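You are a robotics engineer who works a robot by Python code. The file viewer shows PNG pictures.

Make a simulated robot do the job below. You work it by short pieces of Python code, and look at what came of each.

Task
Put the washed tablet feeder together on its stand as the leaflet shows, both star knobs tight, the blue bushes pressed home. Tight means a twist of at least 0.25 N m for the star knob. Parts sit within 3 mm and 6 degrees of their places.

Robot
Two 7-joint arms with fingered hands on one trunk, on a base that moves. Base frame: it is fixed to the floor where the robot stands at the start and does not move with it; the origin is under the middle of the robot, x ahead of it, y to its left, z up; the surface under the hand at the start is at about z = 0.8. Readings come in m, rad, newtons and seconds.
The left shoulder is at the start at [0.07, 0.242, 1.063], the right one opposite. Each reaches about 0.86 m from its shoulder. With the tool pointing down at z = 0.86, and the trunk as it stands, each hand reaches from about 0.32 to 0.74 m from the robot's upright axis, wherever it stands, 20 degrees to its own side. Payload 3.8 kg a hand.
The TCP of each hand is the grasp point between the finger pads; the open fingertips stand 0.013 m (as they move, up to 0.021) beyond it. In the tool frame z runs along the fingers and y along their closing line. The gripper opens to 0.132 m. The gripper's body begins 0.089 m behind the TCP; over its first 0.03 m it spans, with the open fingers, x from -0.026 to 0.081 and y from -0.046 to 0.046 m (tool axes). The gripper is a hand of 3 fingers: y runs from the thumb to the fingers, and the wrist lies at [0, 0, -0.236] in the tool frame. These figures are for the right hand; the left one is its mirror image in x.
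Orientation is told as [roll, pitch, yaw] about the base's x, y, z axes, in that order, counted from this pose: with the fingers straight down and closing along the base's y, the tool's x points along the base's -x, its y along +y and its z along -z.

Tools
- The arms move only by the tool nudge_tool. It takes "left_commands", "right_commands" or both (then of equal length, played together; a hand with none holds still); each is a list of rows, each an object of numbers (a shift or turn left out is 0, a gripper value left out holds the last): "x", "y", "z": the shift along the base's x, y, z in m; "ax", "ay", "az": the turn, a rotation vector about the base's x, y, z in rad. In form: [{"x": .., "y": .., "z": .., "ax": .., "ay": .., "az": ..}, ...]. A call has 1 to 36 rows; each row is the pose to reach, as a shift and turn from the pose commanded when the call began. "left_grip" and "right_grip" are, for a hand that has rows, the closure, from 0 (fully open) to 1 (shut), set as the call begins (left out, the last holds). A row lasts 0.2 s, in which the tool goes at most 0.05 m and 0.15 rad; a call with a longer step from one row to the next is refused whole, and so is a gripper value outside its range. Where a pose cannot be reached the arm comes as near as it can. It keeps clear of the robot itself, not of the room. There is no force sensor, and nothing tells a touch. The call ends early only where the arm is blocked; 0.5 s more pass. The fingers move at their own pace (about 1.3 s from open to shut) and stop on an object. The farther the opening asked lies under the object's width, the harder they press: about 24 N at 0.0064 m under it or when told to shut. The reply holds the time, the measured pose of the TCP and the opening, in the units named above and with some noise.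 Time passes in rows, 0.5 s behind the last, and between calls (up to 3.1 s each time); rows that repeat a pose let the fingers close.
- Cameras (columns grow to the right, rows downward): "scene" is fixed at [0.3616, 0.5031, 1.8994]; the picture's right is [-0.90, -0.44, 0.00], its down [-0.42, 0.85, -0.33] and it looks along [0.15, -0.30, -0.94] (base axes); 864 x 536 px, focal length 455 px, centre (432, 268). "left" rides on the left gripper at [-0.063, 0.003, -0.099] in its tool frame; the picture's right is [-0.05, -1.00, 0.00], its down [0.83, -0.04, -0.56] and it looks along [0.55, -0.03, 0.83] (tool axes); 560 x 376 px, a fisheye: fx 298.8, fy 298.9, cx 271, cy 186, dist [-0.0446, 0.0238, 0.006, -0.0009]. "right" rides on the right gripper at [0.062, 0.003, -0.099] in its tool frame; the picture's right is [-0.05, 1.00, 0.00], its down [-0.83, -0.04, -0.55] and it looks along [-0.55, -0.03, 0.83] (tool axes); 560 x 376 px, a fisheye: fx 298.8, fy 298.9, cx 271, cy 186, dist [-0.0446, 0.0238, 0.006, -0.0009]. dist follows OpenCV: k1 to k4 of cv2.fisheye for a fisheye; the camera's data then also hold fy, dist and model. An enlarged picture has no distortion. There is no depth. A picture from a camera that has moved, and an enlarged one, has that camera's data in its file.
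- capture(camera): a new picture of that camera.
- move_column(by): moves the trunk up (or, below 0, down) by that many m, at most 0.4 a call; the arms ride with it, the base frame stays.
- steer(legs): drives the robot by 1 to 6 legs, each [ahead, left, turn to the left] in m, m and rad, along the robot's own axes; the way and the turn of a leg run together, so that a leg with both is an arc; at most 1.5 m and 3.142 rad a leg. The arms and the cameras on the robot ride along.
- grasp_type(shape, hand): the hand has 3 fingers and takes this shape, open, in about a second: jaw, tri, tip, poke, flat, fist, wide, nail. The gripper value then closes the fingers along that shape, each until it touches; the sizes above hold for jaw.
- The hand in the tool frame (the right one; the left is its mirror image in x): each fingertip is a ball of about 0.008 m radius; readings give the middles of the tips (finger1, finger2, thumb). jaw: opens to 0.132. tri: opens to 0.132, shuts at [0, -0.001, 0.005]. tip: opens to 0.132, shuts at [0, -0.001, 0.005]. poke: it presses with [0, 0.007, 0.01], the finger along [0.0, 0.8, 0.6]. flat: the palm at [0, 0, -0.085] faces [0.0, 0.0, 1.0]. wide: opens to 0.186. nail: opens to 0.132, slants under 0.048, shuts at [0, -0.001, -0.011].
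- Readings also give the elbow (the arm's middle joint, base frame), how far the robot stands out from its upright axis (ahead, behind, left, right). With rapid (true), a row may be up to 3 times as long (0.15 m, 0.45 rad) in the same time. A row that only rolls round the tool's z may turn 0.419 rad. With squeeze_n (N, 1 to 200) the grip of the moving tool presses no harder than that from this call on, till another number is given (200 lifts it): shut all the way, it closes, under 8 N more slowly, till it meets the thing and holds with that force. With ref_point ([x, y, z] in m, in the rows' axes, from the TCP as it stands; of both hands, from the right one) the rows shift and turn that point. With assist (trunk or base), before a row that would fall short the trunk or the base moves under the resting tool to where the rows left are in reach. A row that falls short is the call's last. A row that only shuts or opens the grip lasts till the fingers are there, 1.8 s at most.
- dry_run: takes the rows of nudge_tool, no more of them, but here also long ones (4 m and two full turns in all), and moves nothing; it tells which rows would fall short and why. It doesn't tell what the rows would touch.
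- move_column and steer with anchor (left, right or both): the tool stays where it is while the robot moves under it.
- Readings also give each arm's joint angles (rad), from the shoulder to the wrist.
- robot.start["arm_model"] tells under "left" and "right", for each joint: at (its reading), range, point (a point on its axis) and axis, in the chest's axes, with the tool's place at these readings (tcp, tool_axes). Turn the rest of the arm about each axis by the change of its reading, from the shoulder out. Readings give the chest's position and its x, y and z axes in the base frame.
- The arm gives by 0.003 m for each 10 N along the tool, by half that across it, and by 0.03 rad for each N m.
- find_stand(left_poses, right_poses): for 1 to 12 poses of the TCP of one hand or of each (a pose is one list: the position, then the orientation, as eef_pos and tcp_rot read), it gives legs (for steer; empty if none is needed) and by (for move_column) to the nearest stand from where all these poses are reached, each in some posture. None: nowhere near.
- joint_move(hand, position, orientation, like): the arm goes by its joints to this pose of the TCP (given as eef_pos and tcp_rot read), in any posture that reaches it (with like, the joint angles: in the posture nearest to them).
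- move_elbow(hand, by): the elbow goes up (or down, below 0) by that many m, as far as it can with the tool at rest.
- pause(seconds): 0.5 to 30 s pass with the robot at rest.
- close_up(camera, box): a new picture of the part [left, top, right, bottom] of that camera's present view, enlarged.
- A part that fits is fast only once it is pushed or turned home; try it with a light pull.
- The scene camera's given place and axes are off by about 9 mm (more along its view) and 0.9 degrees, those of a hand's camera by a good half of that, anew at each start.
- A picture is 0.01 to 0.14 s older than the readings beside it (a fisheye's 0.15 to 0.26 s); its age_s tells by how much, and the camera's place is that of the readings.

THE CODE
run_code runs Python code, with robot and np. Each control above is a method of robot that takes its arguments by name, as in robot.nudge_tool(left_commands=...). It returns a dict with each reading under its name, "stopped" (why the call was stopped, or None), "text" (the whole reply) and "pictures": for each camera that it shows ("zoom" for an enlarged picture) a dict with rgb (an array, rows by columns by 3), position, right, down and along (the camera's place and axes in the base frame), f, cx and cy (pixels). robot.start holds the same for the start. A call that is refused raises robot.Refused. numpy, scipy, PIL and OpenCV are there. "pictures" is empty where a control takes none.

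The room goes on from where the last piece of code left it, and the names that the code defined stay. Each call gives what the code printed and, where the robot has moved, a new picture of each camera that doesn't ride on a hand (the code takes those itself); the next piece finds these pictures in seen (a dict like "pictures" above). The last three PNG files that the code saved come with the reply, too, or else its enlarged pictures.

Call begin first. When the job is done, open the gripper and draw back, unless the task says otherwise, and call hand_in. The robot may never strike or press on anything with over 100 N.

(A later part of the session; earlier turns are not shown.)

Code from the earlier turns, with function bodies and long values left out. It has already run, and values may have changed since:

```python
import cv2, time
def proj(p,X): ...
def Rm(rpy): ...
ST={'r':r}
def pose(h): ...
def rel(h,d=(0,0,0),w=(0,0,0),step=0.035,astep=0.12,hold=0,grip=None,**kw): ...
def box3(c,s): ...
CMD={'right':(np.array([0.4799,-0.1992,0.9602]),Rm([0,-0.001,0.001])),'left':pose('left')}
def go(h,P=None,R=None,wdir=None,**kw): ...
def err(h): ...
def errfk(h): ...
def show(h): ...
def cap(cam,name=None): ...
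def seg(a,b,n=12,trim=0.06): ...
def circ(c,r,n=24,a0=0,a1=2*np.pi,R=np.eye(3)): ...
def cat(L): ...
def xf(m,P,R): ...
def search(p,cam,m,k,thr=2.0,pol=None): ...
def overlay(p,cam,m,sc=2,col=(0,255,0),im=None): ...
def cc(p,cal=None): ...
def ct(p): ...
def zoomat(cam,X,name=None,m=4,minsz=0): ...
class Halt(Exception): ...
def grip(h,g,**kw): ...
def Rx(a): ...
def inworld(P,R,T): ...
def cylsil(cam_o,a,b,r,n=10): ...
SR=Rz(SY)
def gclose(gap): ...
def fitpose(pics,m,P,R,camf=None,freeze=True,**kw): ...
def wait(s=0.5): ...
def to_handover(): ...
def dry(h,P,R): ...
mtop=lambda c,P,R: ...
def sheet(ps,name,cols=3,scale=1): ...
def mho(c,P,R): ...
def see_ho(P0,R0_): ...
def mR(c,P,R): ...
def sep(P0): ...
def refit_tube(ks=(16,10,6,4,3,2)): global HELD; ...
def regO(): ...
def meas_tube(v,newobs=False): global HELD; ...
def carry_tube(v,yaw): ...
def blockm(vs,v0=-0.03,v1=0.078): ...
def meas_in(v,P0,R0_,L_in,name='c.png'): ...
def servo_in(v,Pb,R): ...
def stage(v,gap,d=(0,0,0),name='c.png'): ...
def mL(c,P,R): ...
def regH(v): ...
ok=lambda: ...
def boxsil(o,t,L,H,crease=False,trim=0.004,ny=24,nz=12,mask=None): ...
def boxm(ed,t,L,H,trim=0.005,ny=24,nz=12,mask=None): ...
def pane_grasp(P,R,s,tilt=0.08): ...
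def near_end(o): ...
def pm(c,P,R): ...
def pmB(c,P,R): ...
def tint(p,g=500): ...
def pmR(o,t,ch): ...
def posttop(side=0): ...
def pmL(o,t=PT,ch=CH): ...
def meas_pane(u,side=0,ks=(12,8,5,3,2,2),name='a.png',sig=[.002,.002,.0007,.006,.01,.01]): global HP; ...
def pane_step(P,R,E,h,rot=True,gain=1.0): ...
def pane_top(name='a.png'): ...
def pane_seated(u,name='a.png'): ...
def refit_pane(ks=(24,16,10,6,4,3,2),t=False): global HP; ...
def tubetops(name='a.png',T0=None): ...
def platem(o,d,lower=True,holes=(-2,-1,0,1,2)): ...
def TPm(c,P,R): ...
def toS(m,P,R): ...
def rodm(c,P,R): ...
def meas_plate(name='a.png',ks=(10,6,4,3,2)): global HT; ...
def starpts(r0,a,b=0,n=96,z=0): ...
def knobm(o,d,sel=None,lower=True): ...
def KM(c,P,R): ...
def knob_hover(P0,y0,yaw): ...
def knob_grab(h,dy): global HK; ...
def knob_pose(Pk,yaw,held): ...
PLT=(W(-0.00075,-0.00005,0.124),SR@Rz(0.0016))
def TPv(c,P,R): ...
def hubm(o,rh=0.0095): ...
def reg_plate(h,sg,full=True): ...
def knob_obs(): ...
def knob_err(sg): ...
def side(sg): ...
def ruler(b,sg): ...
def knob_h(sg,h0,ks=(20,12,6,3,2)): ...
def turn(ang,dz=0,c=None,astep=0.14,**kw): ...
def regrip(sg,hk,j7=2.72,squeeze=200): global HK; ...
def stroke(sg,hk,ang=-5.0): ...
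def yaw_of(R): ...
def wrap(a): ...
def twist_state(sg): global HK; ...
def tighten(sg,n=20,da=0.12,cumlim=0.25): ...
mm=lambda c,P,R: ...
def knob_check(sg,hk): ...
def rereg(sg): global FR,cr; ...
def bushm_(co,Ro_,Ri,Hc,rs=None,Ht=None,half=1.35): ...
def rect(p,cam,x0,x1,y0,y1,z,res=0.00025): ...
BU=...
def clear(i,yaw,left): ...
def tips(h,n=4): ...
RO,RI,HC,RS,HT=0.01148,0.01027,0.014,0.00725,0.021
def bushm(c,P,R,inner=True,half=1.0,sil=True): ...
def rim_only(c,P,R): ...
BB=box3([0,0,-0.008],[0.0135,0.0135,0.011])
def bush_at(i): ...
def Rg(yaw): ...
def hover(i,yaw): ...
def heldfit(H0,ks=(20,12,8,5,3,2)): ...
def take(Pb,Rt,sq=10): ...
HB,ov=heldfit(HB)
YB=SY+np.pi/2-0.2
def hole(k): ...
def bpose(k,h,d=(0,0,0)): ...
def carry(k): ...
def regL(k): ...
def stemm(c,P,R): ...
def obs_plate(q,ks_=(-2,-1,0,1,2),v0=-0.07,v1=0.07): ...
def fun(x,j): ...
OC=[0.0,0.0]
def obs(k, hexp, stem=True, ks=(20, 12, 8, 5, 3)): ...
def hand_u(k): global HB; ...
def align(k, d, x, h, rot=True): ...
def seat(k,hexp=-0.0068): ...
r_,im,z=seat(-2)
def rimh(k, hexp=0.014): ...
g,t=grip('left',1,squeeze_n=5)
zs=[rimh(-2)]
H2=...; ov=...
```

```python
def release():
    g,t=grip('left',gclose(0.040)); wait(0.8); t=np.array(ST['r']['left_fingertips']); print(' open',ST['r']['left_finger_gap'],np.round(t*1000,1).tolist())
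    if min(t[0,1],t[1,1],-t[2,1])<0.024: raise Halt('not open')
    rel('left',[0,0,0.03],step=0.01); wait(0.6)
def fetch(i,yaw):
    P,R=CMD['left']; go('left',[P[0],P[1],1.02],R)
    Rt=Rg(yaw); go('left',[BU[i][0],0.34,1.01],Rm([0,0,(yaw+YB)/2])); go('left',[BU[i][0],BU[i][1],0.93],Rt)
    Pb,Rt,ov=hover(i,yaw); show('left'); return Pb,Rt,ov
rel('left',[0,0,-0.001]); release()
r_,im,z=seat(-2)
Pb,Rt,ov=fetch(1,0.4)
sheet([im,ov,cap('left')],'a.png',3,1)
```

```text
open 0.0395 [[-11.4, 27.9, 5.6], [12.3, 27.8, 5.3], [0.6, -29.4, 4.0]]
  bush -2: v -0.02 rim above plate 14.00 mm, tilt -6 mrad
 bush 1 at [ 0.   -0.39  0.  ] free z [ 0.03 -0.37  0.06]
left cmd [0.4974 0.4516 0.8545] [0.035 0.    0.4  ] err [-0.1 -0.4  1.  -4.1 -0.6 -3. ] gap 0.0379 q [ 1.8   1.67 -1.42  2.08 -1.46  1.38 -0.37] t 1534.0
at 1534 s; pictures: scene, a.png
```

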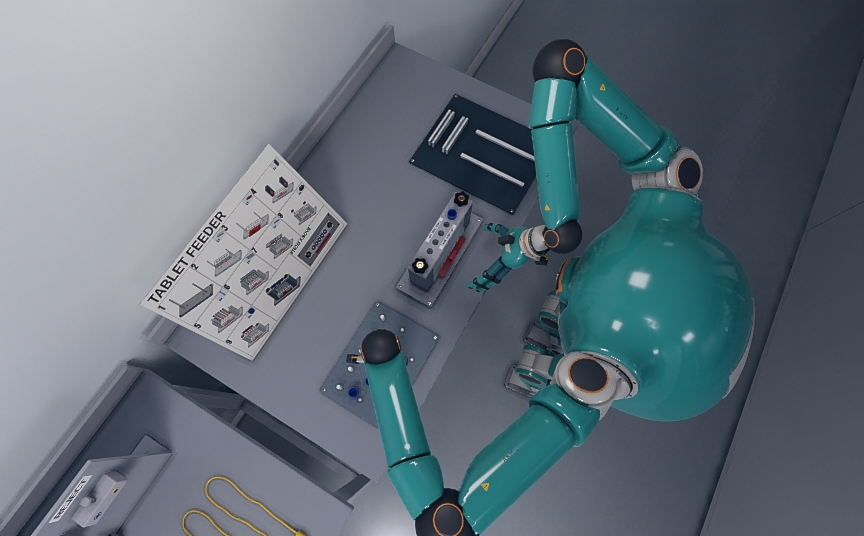

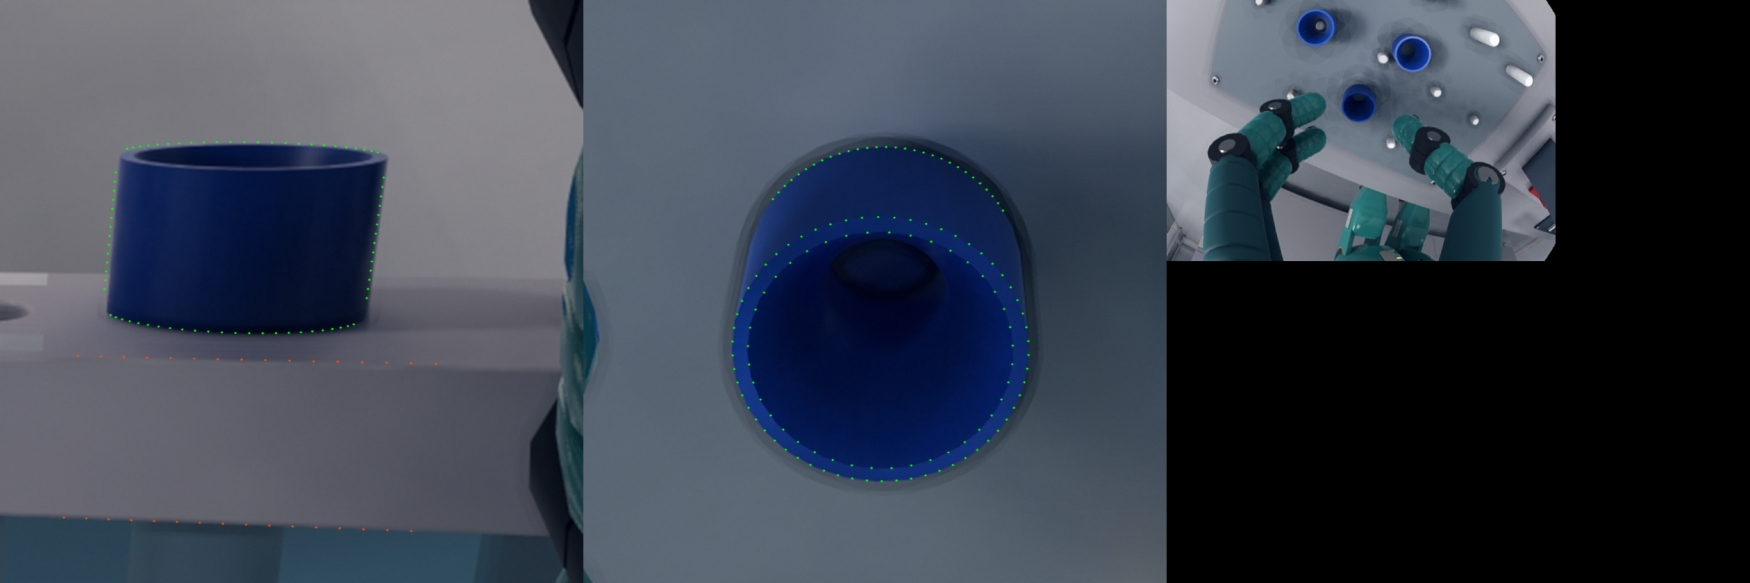

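```python
def pick(Pb,Rt,sq=8):
    global HB
    HB,ovs=take(Pb,Rt,sq)
    rel('left',[0,0,0.03],step=0.006); wait(0.6); H2,ov=heldfit(HB); ovs.append(ov)
    if np.linalg.norm(H2[0]-HB[0])>0.002 or ST['r']['left_finger_gap']<0.008: sheet(ovs,'a.png',3,1); raise Halt('slip')
    HB=H2; return ovs
ovs=pick(Pb,Rt); sheet(ovs,'a.png',3,1)
```

```text
before closing [0.61 1.84 0.38]
 gap 0.0154 0.0149 [[-12.3, 14.6, 6.0], [11.3, 14.3, 5.0], [0.3, -17.4, 4.0]]
 in hand [-0.23  0.85  0.2 ] axis [ -14.   29. -999.] gap 0.0149
 in hand [-0.24  0.89  0.24] axis [ -27.   48. -998.] gap 0.0149
at 1542 s; pictures: scene, a.png
```

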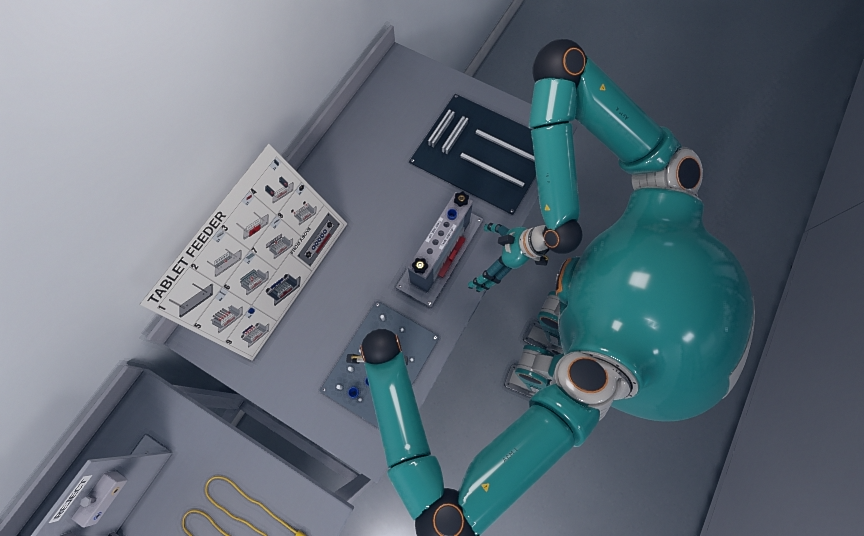

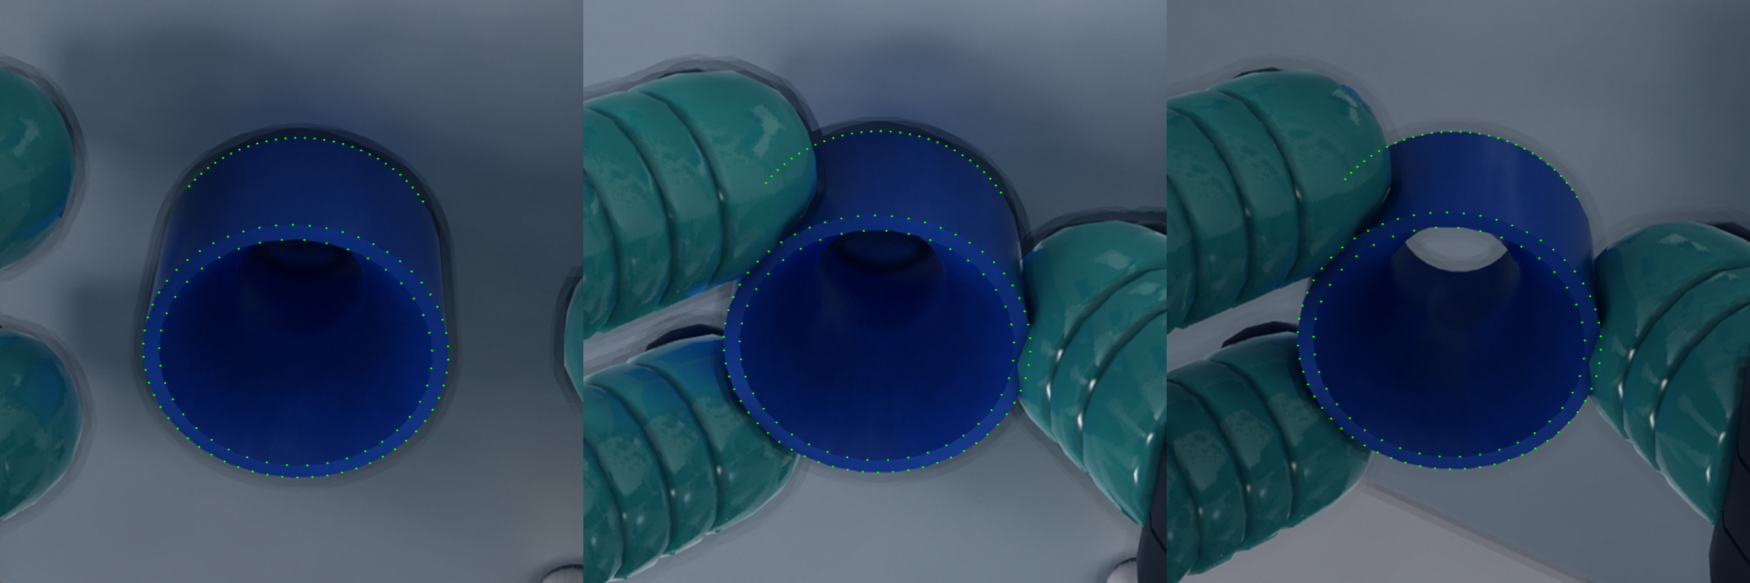

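```python
K=-1
carry(K)
x,o1=obs(K,0.012); d,o2=hand_u(K)
if abs(d[0])<0.003 and abs(d[1]-x[0])<0.001 and abs(d[2]-x[1])<0.0015:
    align(K,d,x,0.008); x,o1=obs(K,0.008); d,o2=hand_u(K)
sheet([o1,o2],'a.png',2,1)
```

```text
left cmd [0.53   0.1049 0.9708] [ 0.048 -0.027  1.314] err [ 0.6 -0.6 -0.4  0.3 -0.1 -1.5] gap 0.0132 q [ 2.29  0.72 -1.42  1.6  -1.21  1.6   1.11] t 1547.7
  side: v 0.67  h 12.92  (cam off 0.99 0.31)
 in hand [-0.28  1.17  0.47] axis [ -13.   35. -999.] gap 0.0132
  hand: stem bottom vs hole [-1.2   0.6  13.16] tilt [ 10. -15.] plate [ 0.58 -0.06 -1.42]
  side: v -0.42  h 8.11  (cam off 1.01 0.32)
 in hand [-0.31  1.17  0.4 ] axis [ -13.   36. -999.] gap 0.0132
  hand: stem bottom vs hole [-0.09 -0.43  8.22] tilt [ 2. -1.] plate [ 0.48  0.13 -0.9 ]
at 1549 s; pictures: scene, a.png
```

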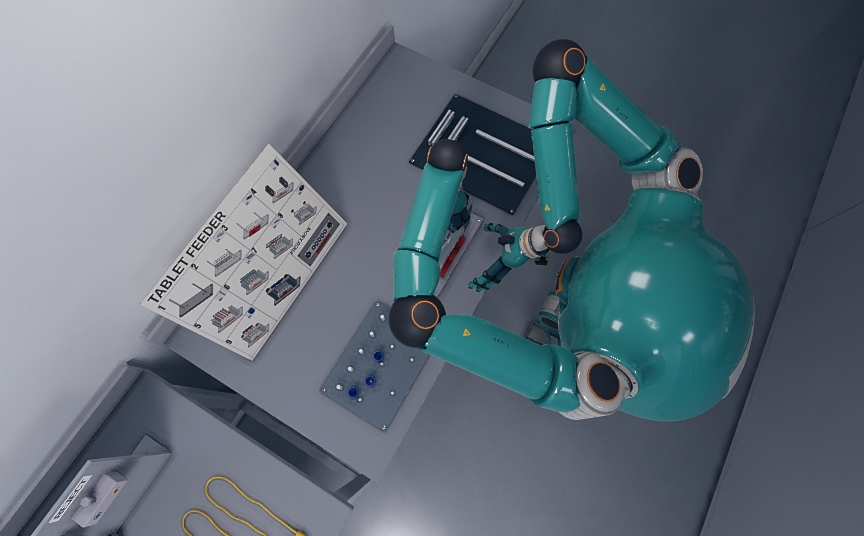

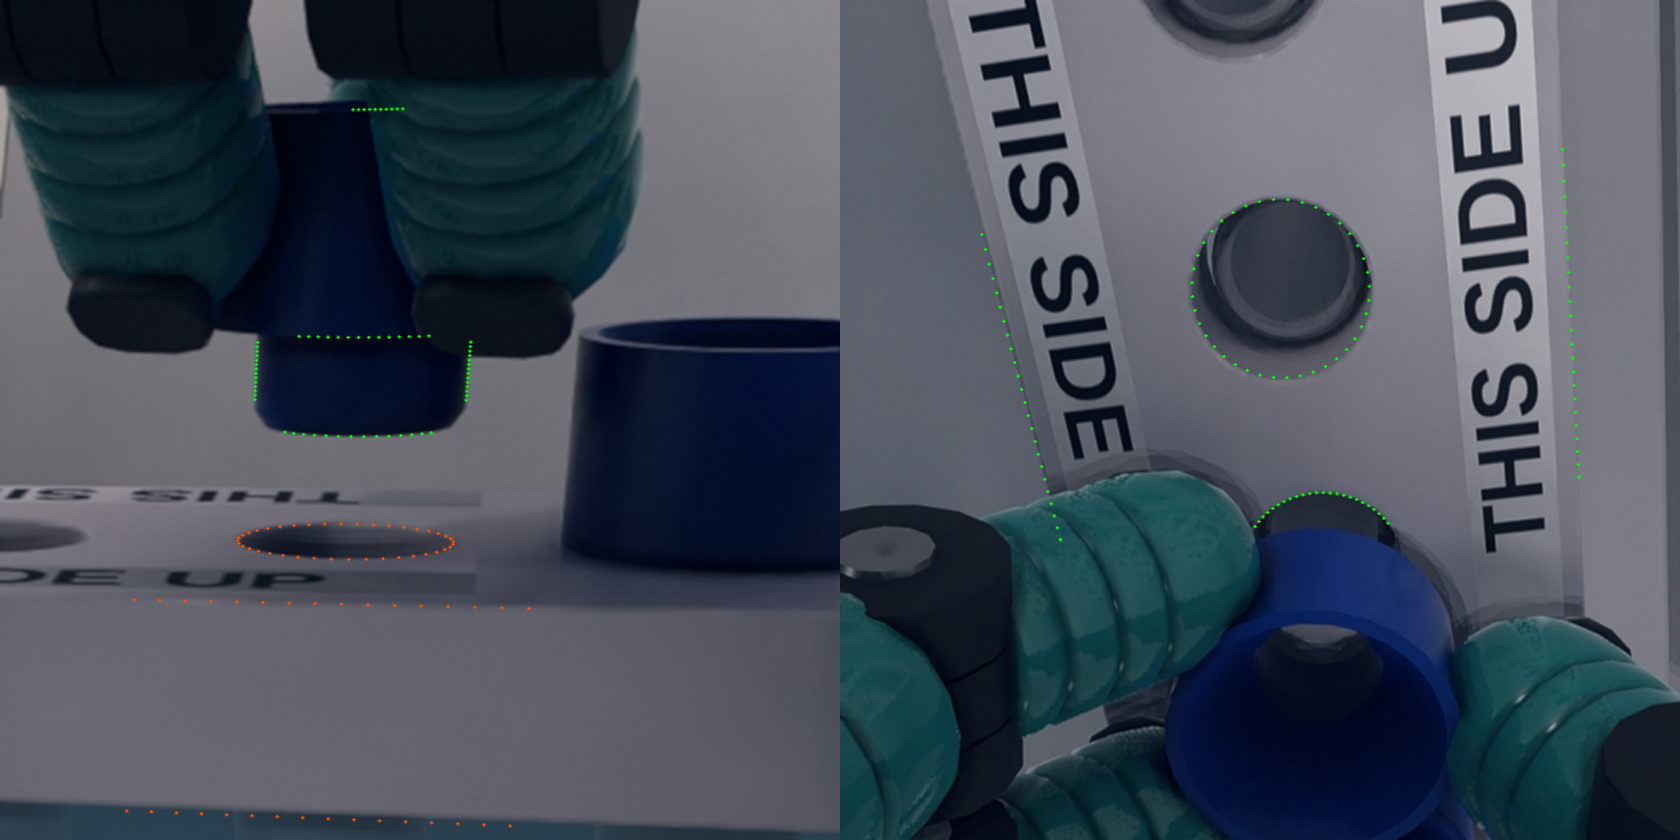

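```python
def insert(K,d,x,steps=(0.0025,0.002,0.0015,0.0015)):
    align(K,d,x,0.001,rot=False); h=0.001; ims=[]
    for s in steps:
        rel('left',[0,0,-s],step=0.0013); wait(0.6); h-=s
        print('cmd h',round(h*1000,1),err('left').round(1),errfk('left').round(1)[:3]); z=rimh(K); ims.append(z['rgb'][::-1,::-1].copy())
        H2,ov=heldfit(HB)
        if h>-0.004 and (abs(H2[0][2]-HB[0][2])>0.0012 or np.linalg.norm(H2[1][:,2]-HB[1][:,2])>0.06):
            sheet(ims+[ov],'a.png',3,1); raise Halt('slip in hand')
    return ims+[cv2.resize(ov,(560,560))]
ims=insert(K,d,x); sheet(ims,'a.png',3,1)
```

```text
cmd h -1.5 [ 0.6 -0.1  0.6  1.8  0.2  0.3] [0.5 0.8 0.8]
 in hand [-0.31  1.17  0.41] axis [ -13.   36. -999.] gap 0.0131
cmd h -3.5 [ 0.2 -0.6  0.9  1.8  0.2  0.3] [-0.2  0.5 -0.1]
 in hand [0.56 1.51 0.32] axis [  -6.   63. -998.] gap 0.0087
cmd h -5.0 [ 0.1 -0.3  0.9  1.8  0.2  0.3] [-0.4  0.4  0.4]
 in hand [0.61 1.53 0.3 ] axis [   0.   53. -999.] gap 0.0095
cmd h -6.5 [ 0.3  0.7  0.8  1.8  0.2 -1.7] [0.3 0.2 0.8]
 in hand [-0.71  2.42 -2.37] axis [  18.   53. -998.] gap 0.0089
at 1556 s; pictures: scene, a.png
```

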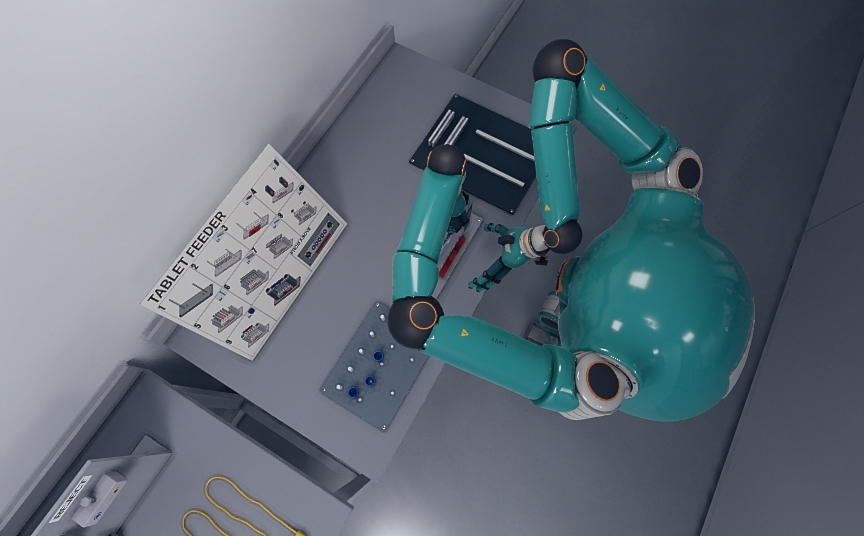

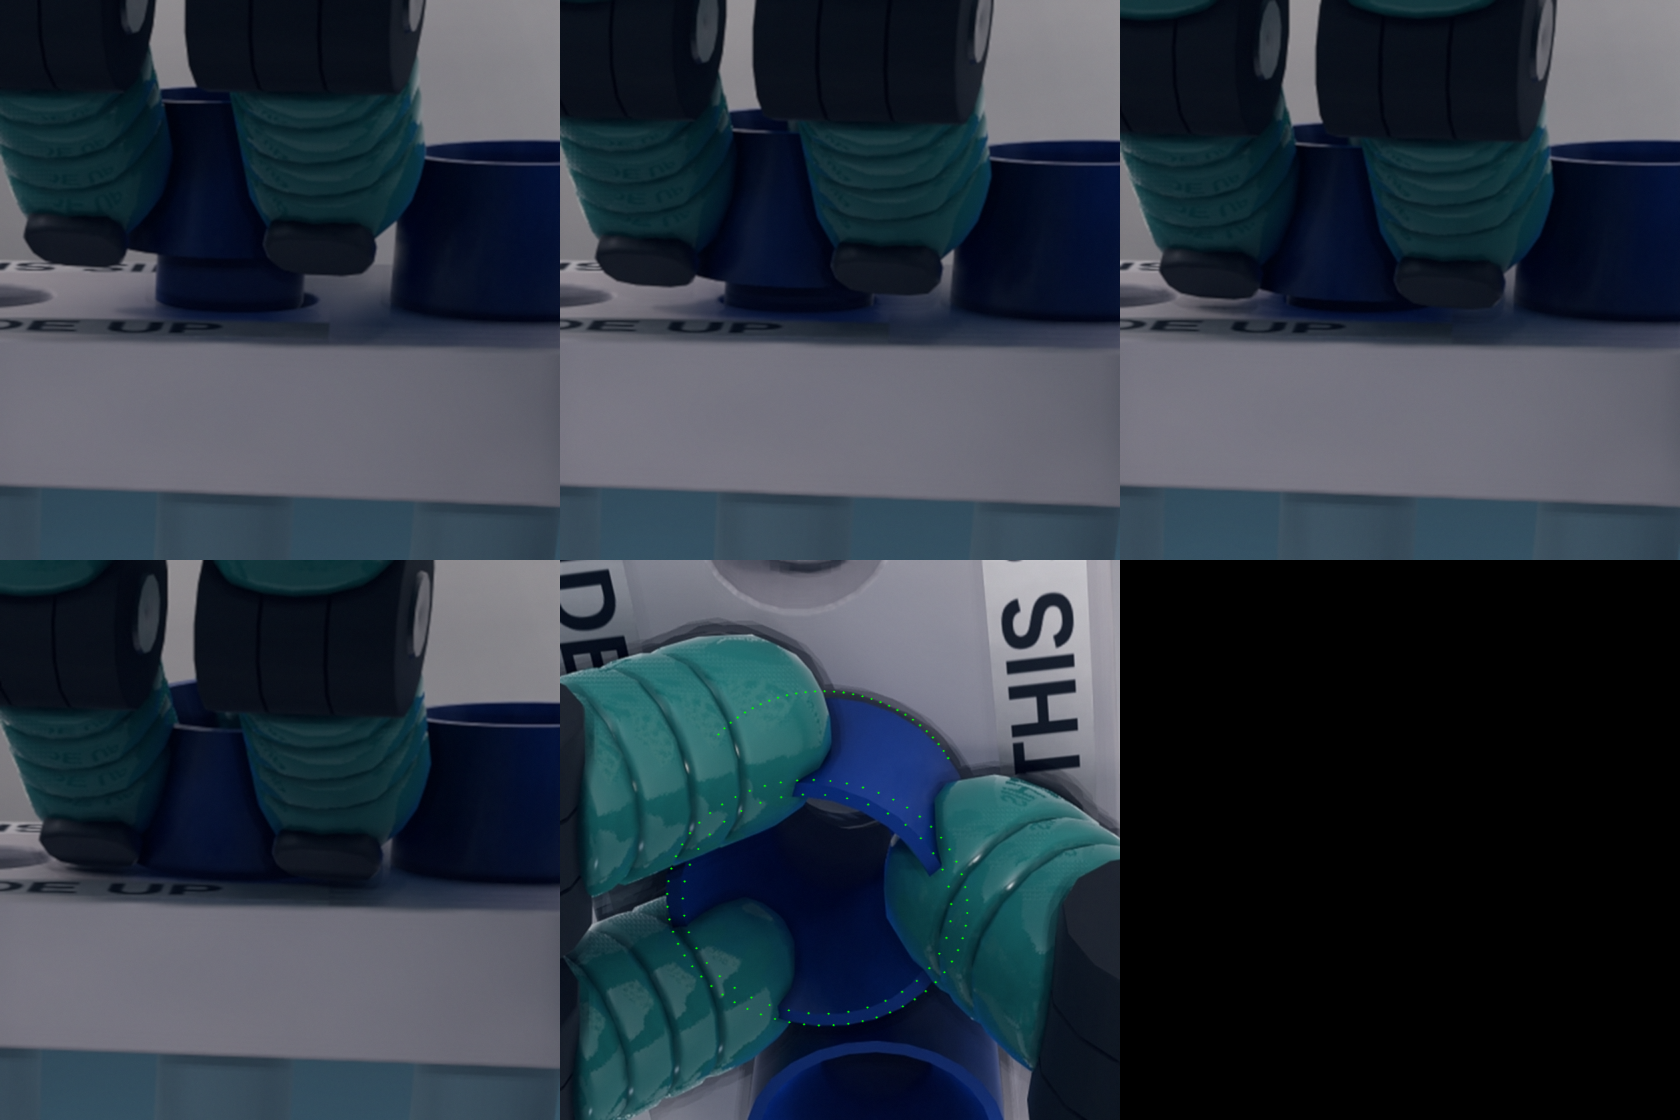

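```python
release(); r_,im,z=seat(K)
p=zoomat('left',box3(hole(K)+[0,-0.012,0.008],[0.015,0.03,0.01]))
sheet([im,cv2.resize(z['rgb'][::-1,::-1].copy(),None,fx=1.5,fy=1.5),p],'a.png',3,1)
```

```text
open 0.0402 [[-12.6, 27.4, 6.0], [11.7, 27.9, 5.6], [0.4, -29.1, 3.5]]
  bush -1: v 0.28 rim above plate 13.79 mm, tilt -15 mrad
at 1560 s; pictures: scene, a.png
```

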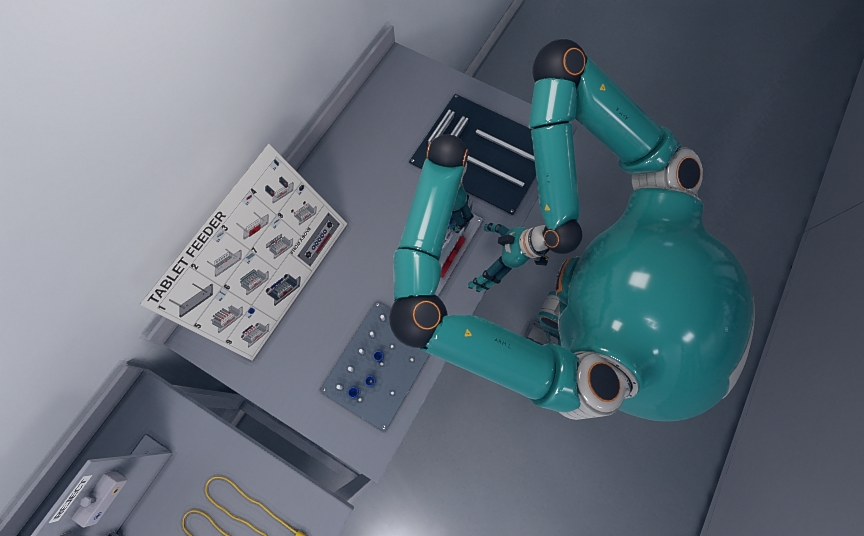

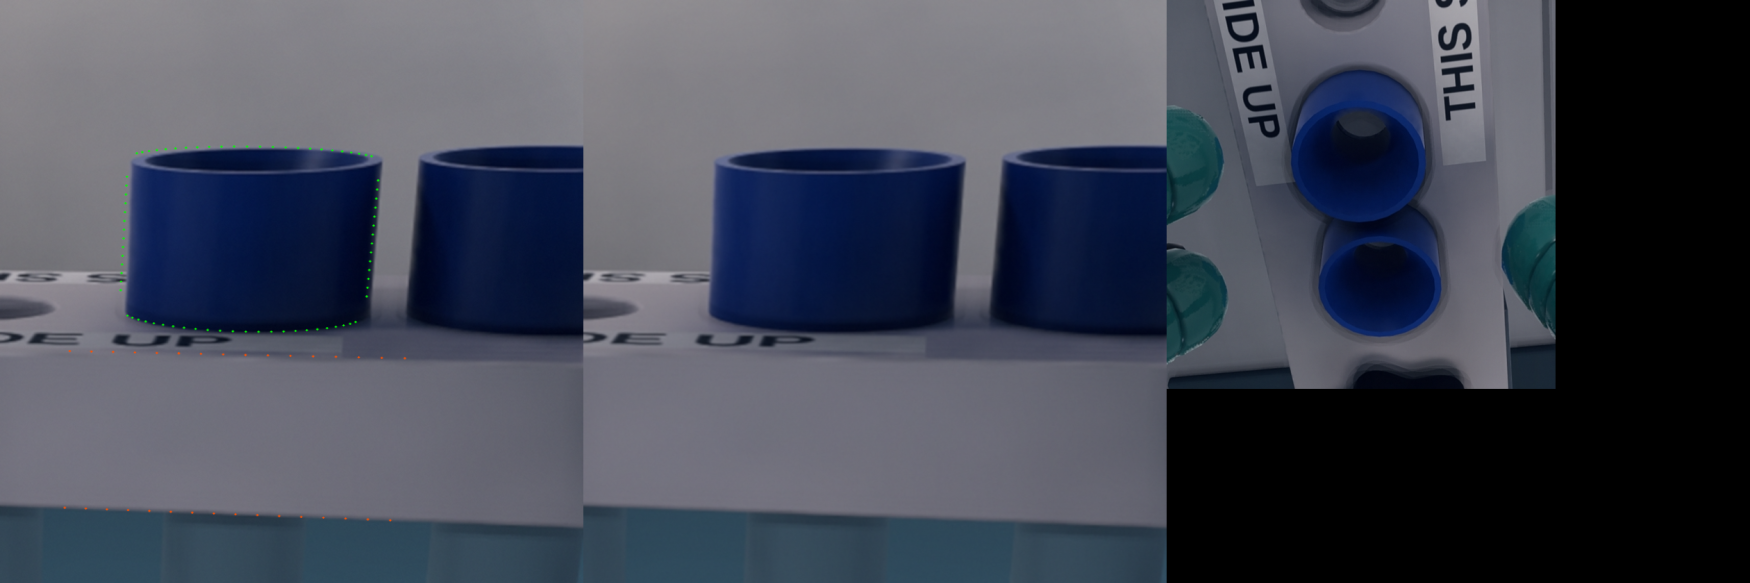

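```python
Pb,Rt,ov=fetch(3,1.0)
sheet([ov,cap('left')],'a.png',2,1)
```

```text
bush 3 at [0.75 0.19 0.  ] free z [ 0.71  0.13 -0.17]
left cmd [0.5351 0.4986 0.8545] [ 0.035 -0.     1.   ] err [0.5 0.3 0.9 1.4 0.3 2. ] gap 0.0383 q [ 1.87  1.66 -1.52  1.85 -1.4   1.38  0.02] t 1566.8
at 1567 s; pictures: scene, a.png
```

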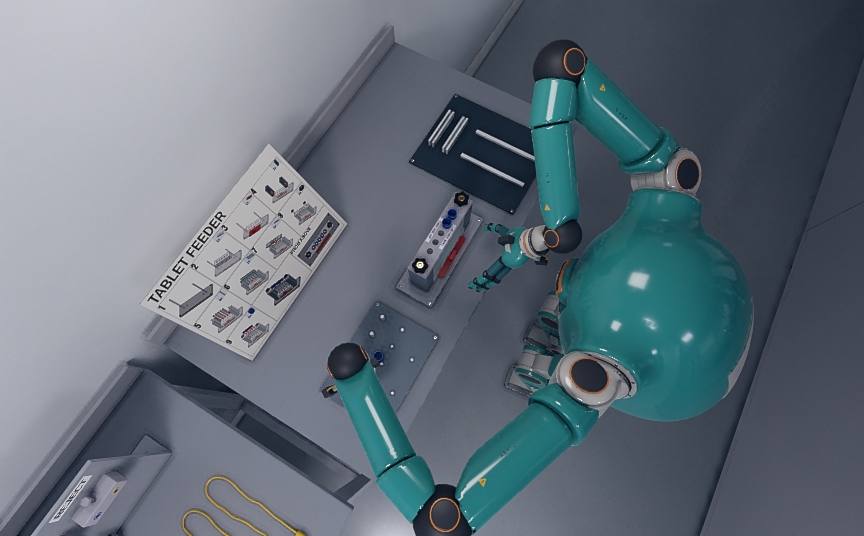

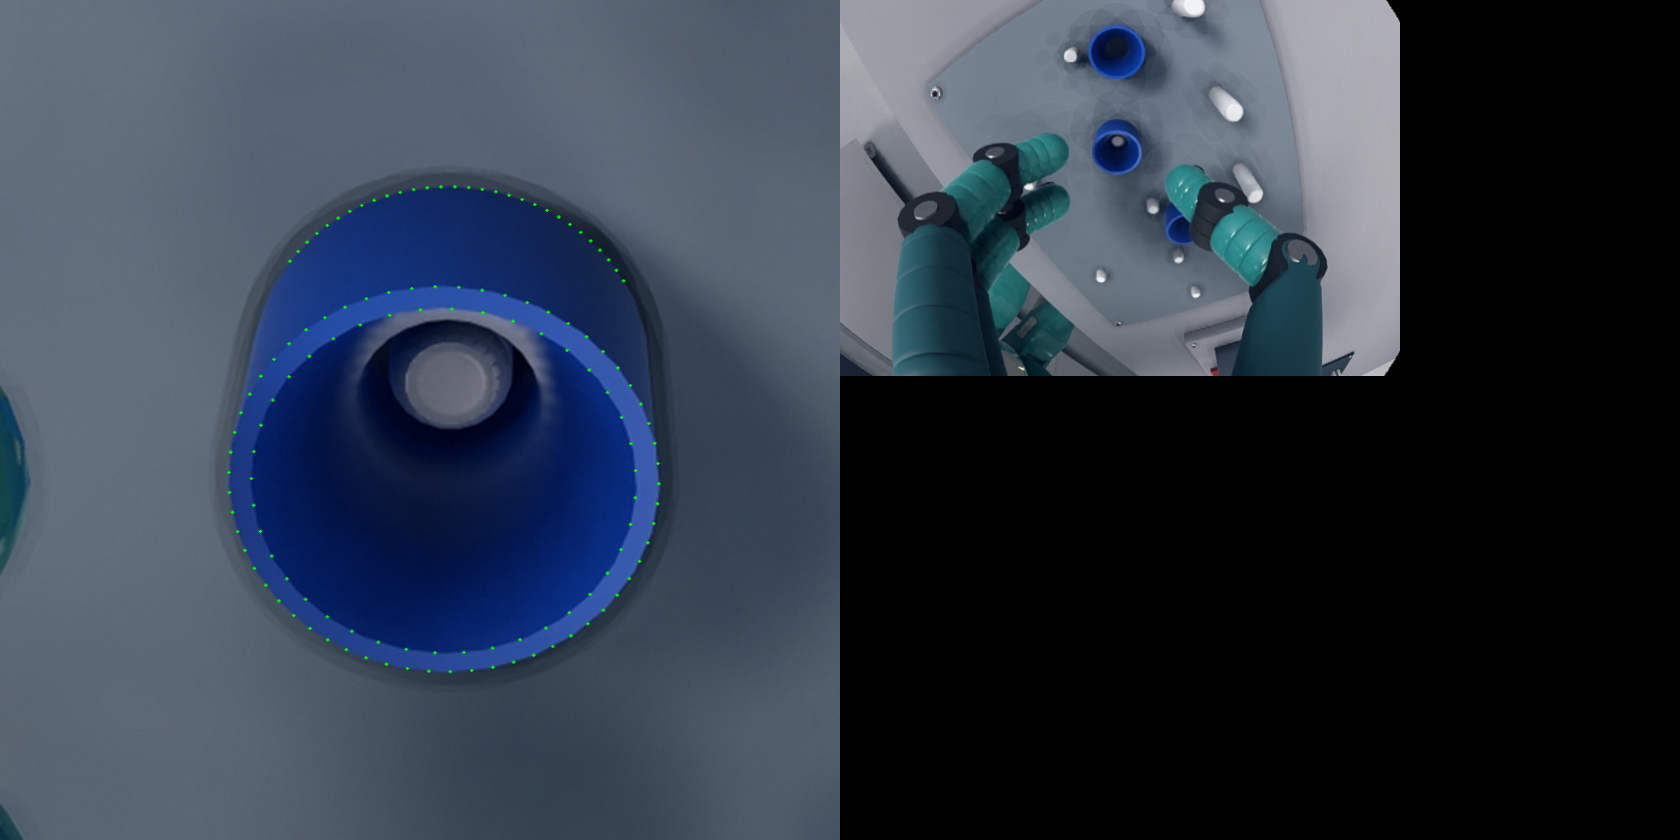

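```python
BH0=np.array([0,0.0015,0.001])
ovs=pick(Pb,Rt); sheet(ovs,'a.png',3,1)
```

```text
before closing [0.12 1.81 1.12]
 gap 0.0139 0.0135 [[-11.9, 14.9, 4.6], [12.0, 15.1, 5.3], [0.3, -13.6, 3.7]]
 in hand [-0.02  1.91  0.13] axis [   10.    17. -1000.] gap 0.0135
 in hand [0.88 2.37 0.97] axis [  22.  -45. -999.] gap 0.0143
at 1574 s; pictures: scene, a.png
```

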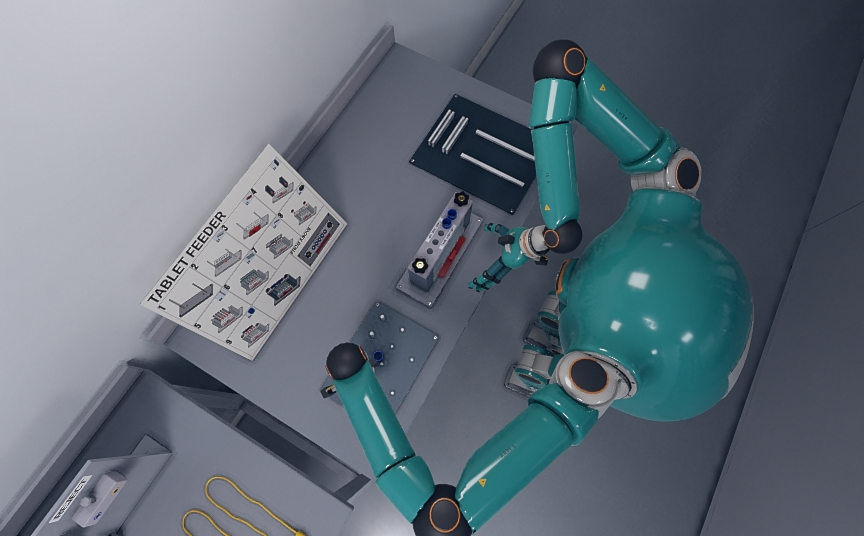

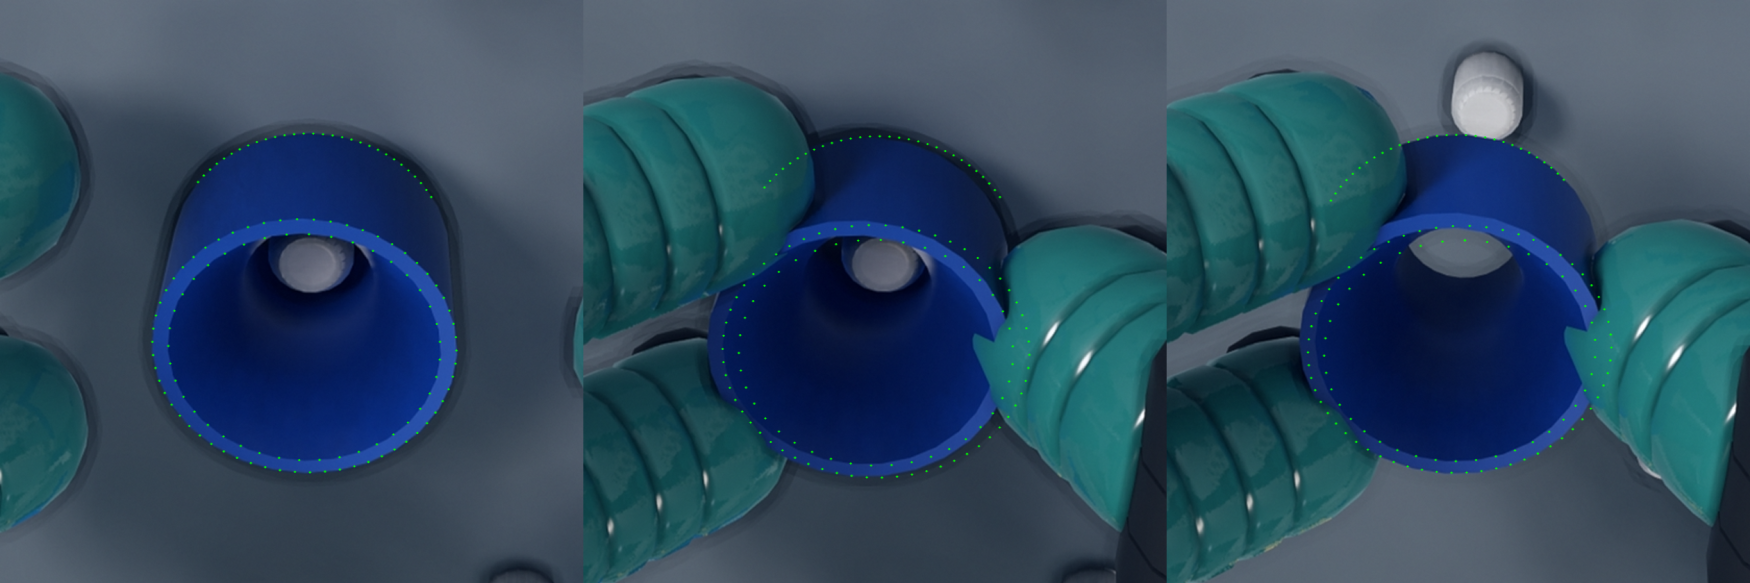

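```python
def score(p,cam,m):
    q,n,ok=search(p,cam,m,3,2.0,None); r=np.abs(((proj(cam,m[0])-q)*n).sum(1)); return np.sum(ok*np.exp(-(r/0.7)**2))/len(r)
def heldfit(H0,ks=None):
    T_=pose('left'); Pw,Rw=inworld(*H0,T_); p=zoomat('left',BB@Rw.T+Pw); cam=ct(p); best=None
    Rn=Rx(-0.035).T@np.diag([-1,1,-1.])
    for Rs in (H0[1],Rx(0.04)@np.diag([-1,1,-1.])):
      for dx in(0,-0.001,0.001):
        for dy in(0,-0.001,0.001):
            P,R=fitpose([p],bushm,H0[0]+[dx,dy,0],Rs,camf=ct,ks=(8,5,3,2),free=(0,1,2,3,4))
            s=score(p,cam,xf(bushm(cam,P,R),P,R))
            if best is None or s>best[0]: best=(s,P,R)
      if best[0]>0.68: break
    s,P,R=best; P,R=fitpose([p],bushm,P,R,camf=ct,ks=(3,2),free=(0,1,2,3,4))
    print(' in hand',(P*1000).round(2),'axis',(R[:,2]*1000).round(0),'gap',ST['r']['left_finger_gap'],'score %.2f'%s); return (P,R),ST['ov'][0]
import time; t0=time.time(); HB,ov=heldfit(HB); print(time.time()-t0); sheet([ov],'a.png',1,1)
```

```text
 in hand [0.24 3.07 0.8 ] axis [ -43.   41. -998.] gap 0.0143 score 0.55
3.2315337657928467
at 1574 s; pictures: a.png
```

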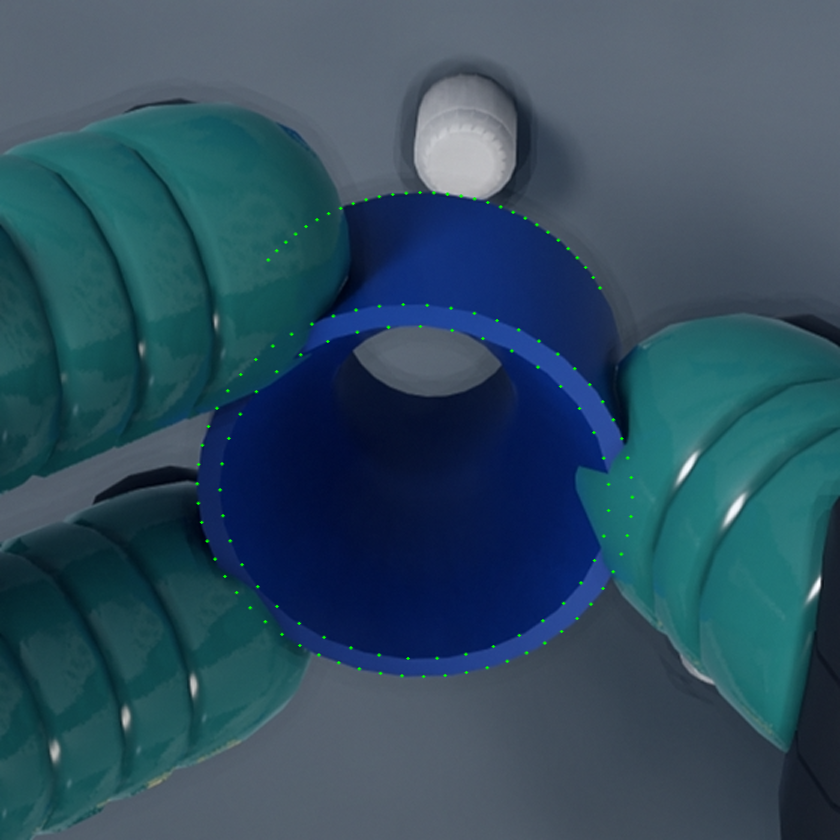

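```python
def bring(K):
    global x,d
    carry(K)
    x,o1=obs(K,0.012); d,o2=hand_u(K)
    if abs(d[0])<0.003 and abs(d[1]-x[0])<0.001 and abs(d[2]-x[1])<0.0015:
        align(K,d,x,0.008); x,o1=obs(K,0.008); d,o2=hand_u(K)
    sheet([o1,o2],'a.png',2,1)
K=0; bring(K)
```

```text
left cmd [0.5337 0.1307 0.9713] [ 0.041 -0.043  1.314] err [-0.3  0.6 -0.1 -1.6 -4.8 -3.4] gap 0.0143 q [ 2.26  0.78 -1.41  1.65 -1.23  1.62  1.09] t 1579.6
  side: v 0.22  h 12.51  (cam off 1.18 0.86)
 in hand [0.18 2.92 0.75] axis [ -49.   37. -998.] gap 0.0143 score 0.59
  hand: stem bottom vs hole [-0.5   0.06 12.78] tilt [4. 7.] plate [ 0.57  0.05 -0.67]
  side: v -0.75  h 7.93  (cam off 1.23 0.89)
 in hand [0.23 2.94 0.87] axis [ -49.   38. -998.] gap 0.0143 score 0.60
  hand: stem bottom vs hole [ 0.03 -0.83  8.04] tilt [3. 8.] plate [ 0.46  0.75 -0.37]
at 1581 s; pictures: scene, a.png
```

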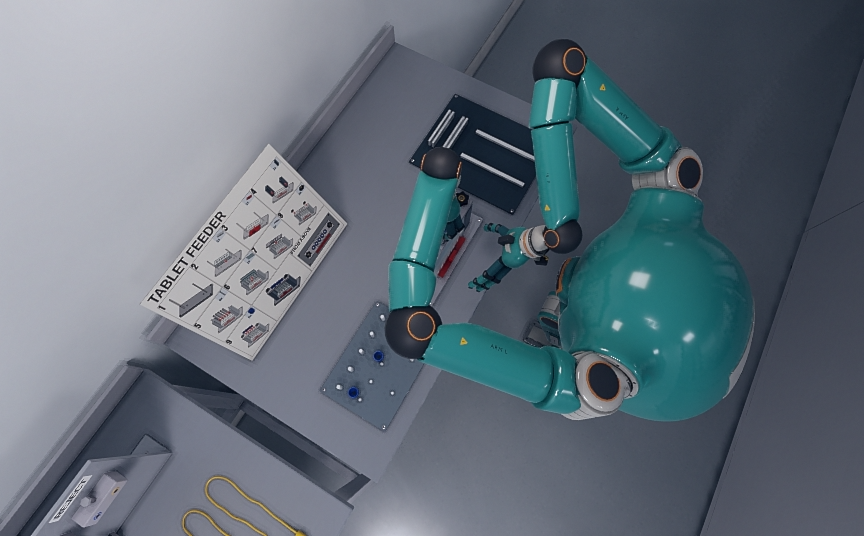

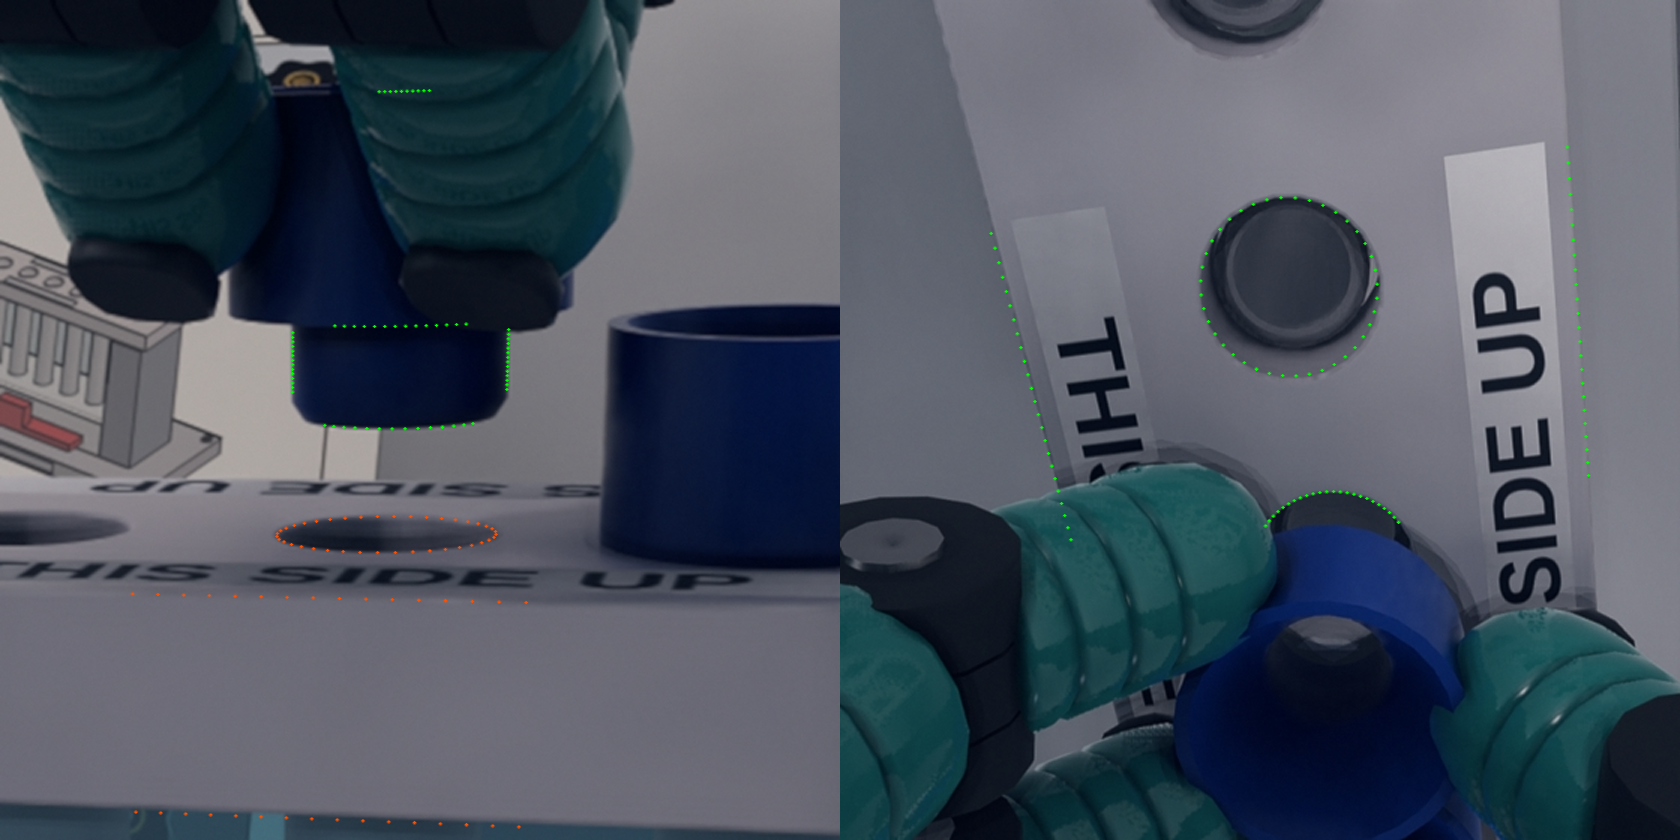

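```python
def fine(K):
    global x,d
    align(K,d,x,0.003,rot=False); x,o1=obs(K,0.003,stem=True,ks=(14,8,5,3)); d=np.array([0,x[0]*0.4,x[1]]); return o1
o1=fine(K)
if abs(x[0])<0.0009:
    ims=insert(K,d,x); sheet([cv2.resize(o1,(560,560))]+ims,'a.png',3,1)
else: sheet([o1],'a.png',1,1)
```

```text
side: v -0.11  h 3.19  (cam off 1.15 0.91)
cmd h -1.5 [ 0.6  1.2 -0.1  0.9 -3.3 -3.3] [0.3 0.8 1.2]
 in hand [0.39 3.11 0.37] axis [ -45.   45. -998.] gap 0.0138 score 0.49
cmd h -3.5 [ 0.4 -0.   1.2 -3.2 -3.3 -3.4] [-0.3  0.   2.3]
 in hand [0.54 3.75 0.28] axis [ -48.   70. -996.] gap 0.0111 score 0.43
cmd h -5.0 [ 1.4 -0.7  1.7 -0.8 -1.9 -3.3] [-0.5 -0.   1.2]
 in hand [0.53 3.54 0.38] axis [ -52.   49. -997.] gap 0.0105 score 0.33
cmd h -6.5 [ 0.5 -0.4  0.6 -2.3 -3.5 -4.4] [-0.7  0.   1.9]
 in hand [0.52 3.55 0.34] axis [ -50.   48. -998.] gap 0.0105 score 0.45
at 1589 s; pictures: scene, a.png
```

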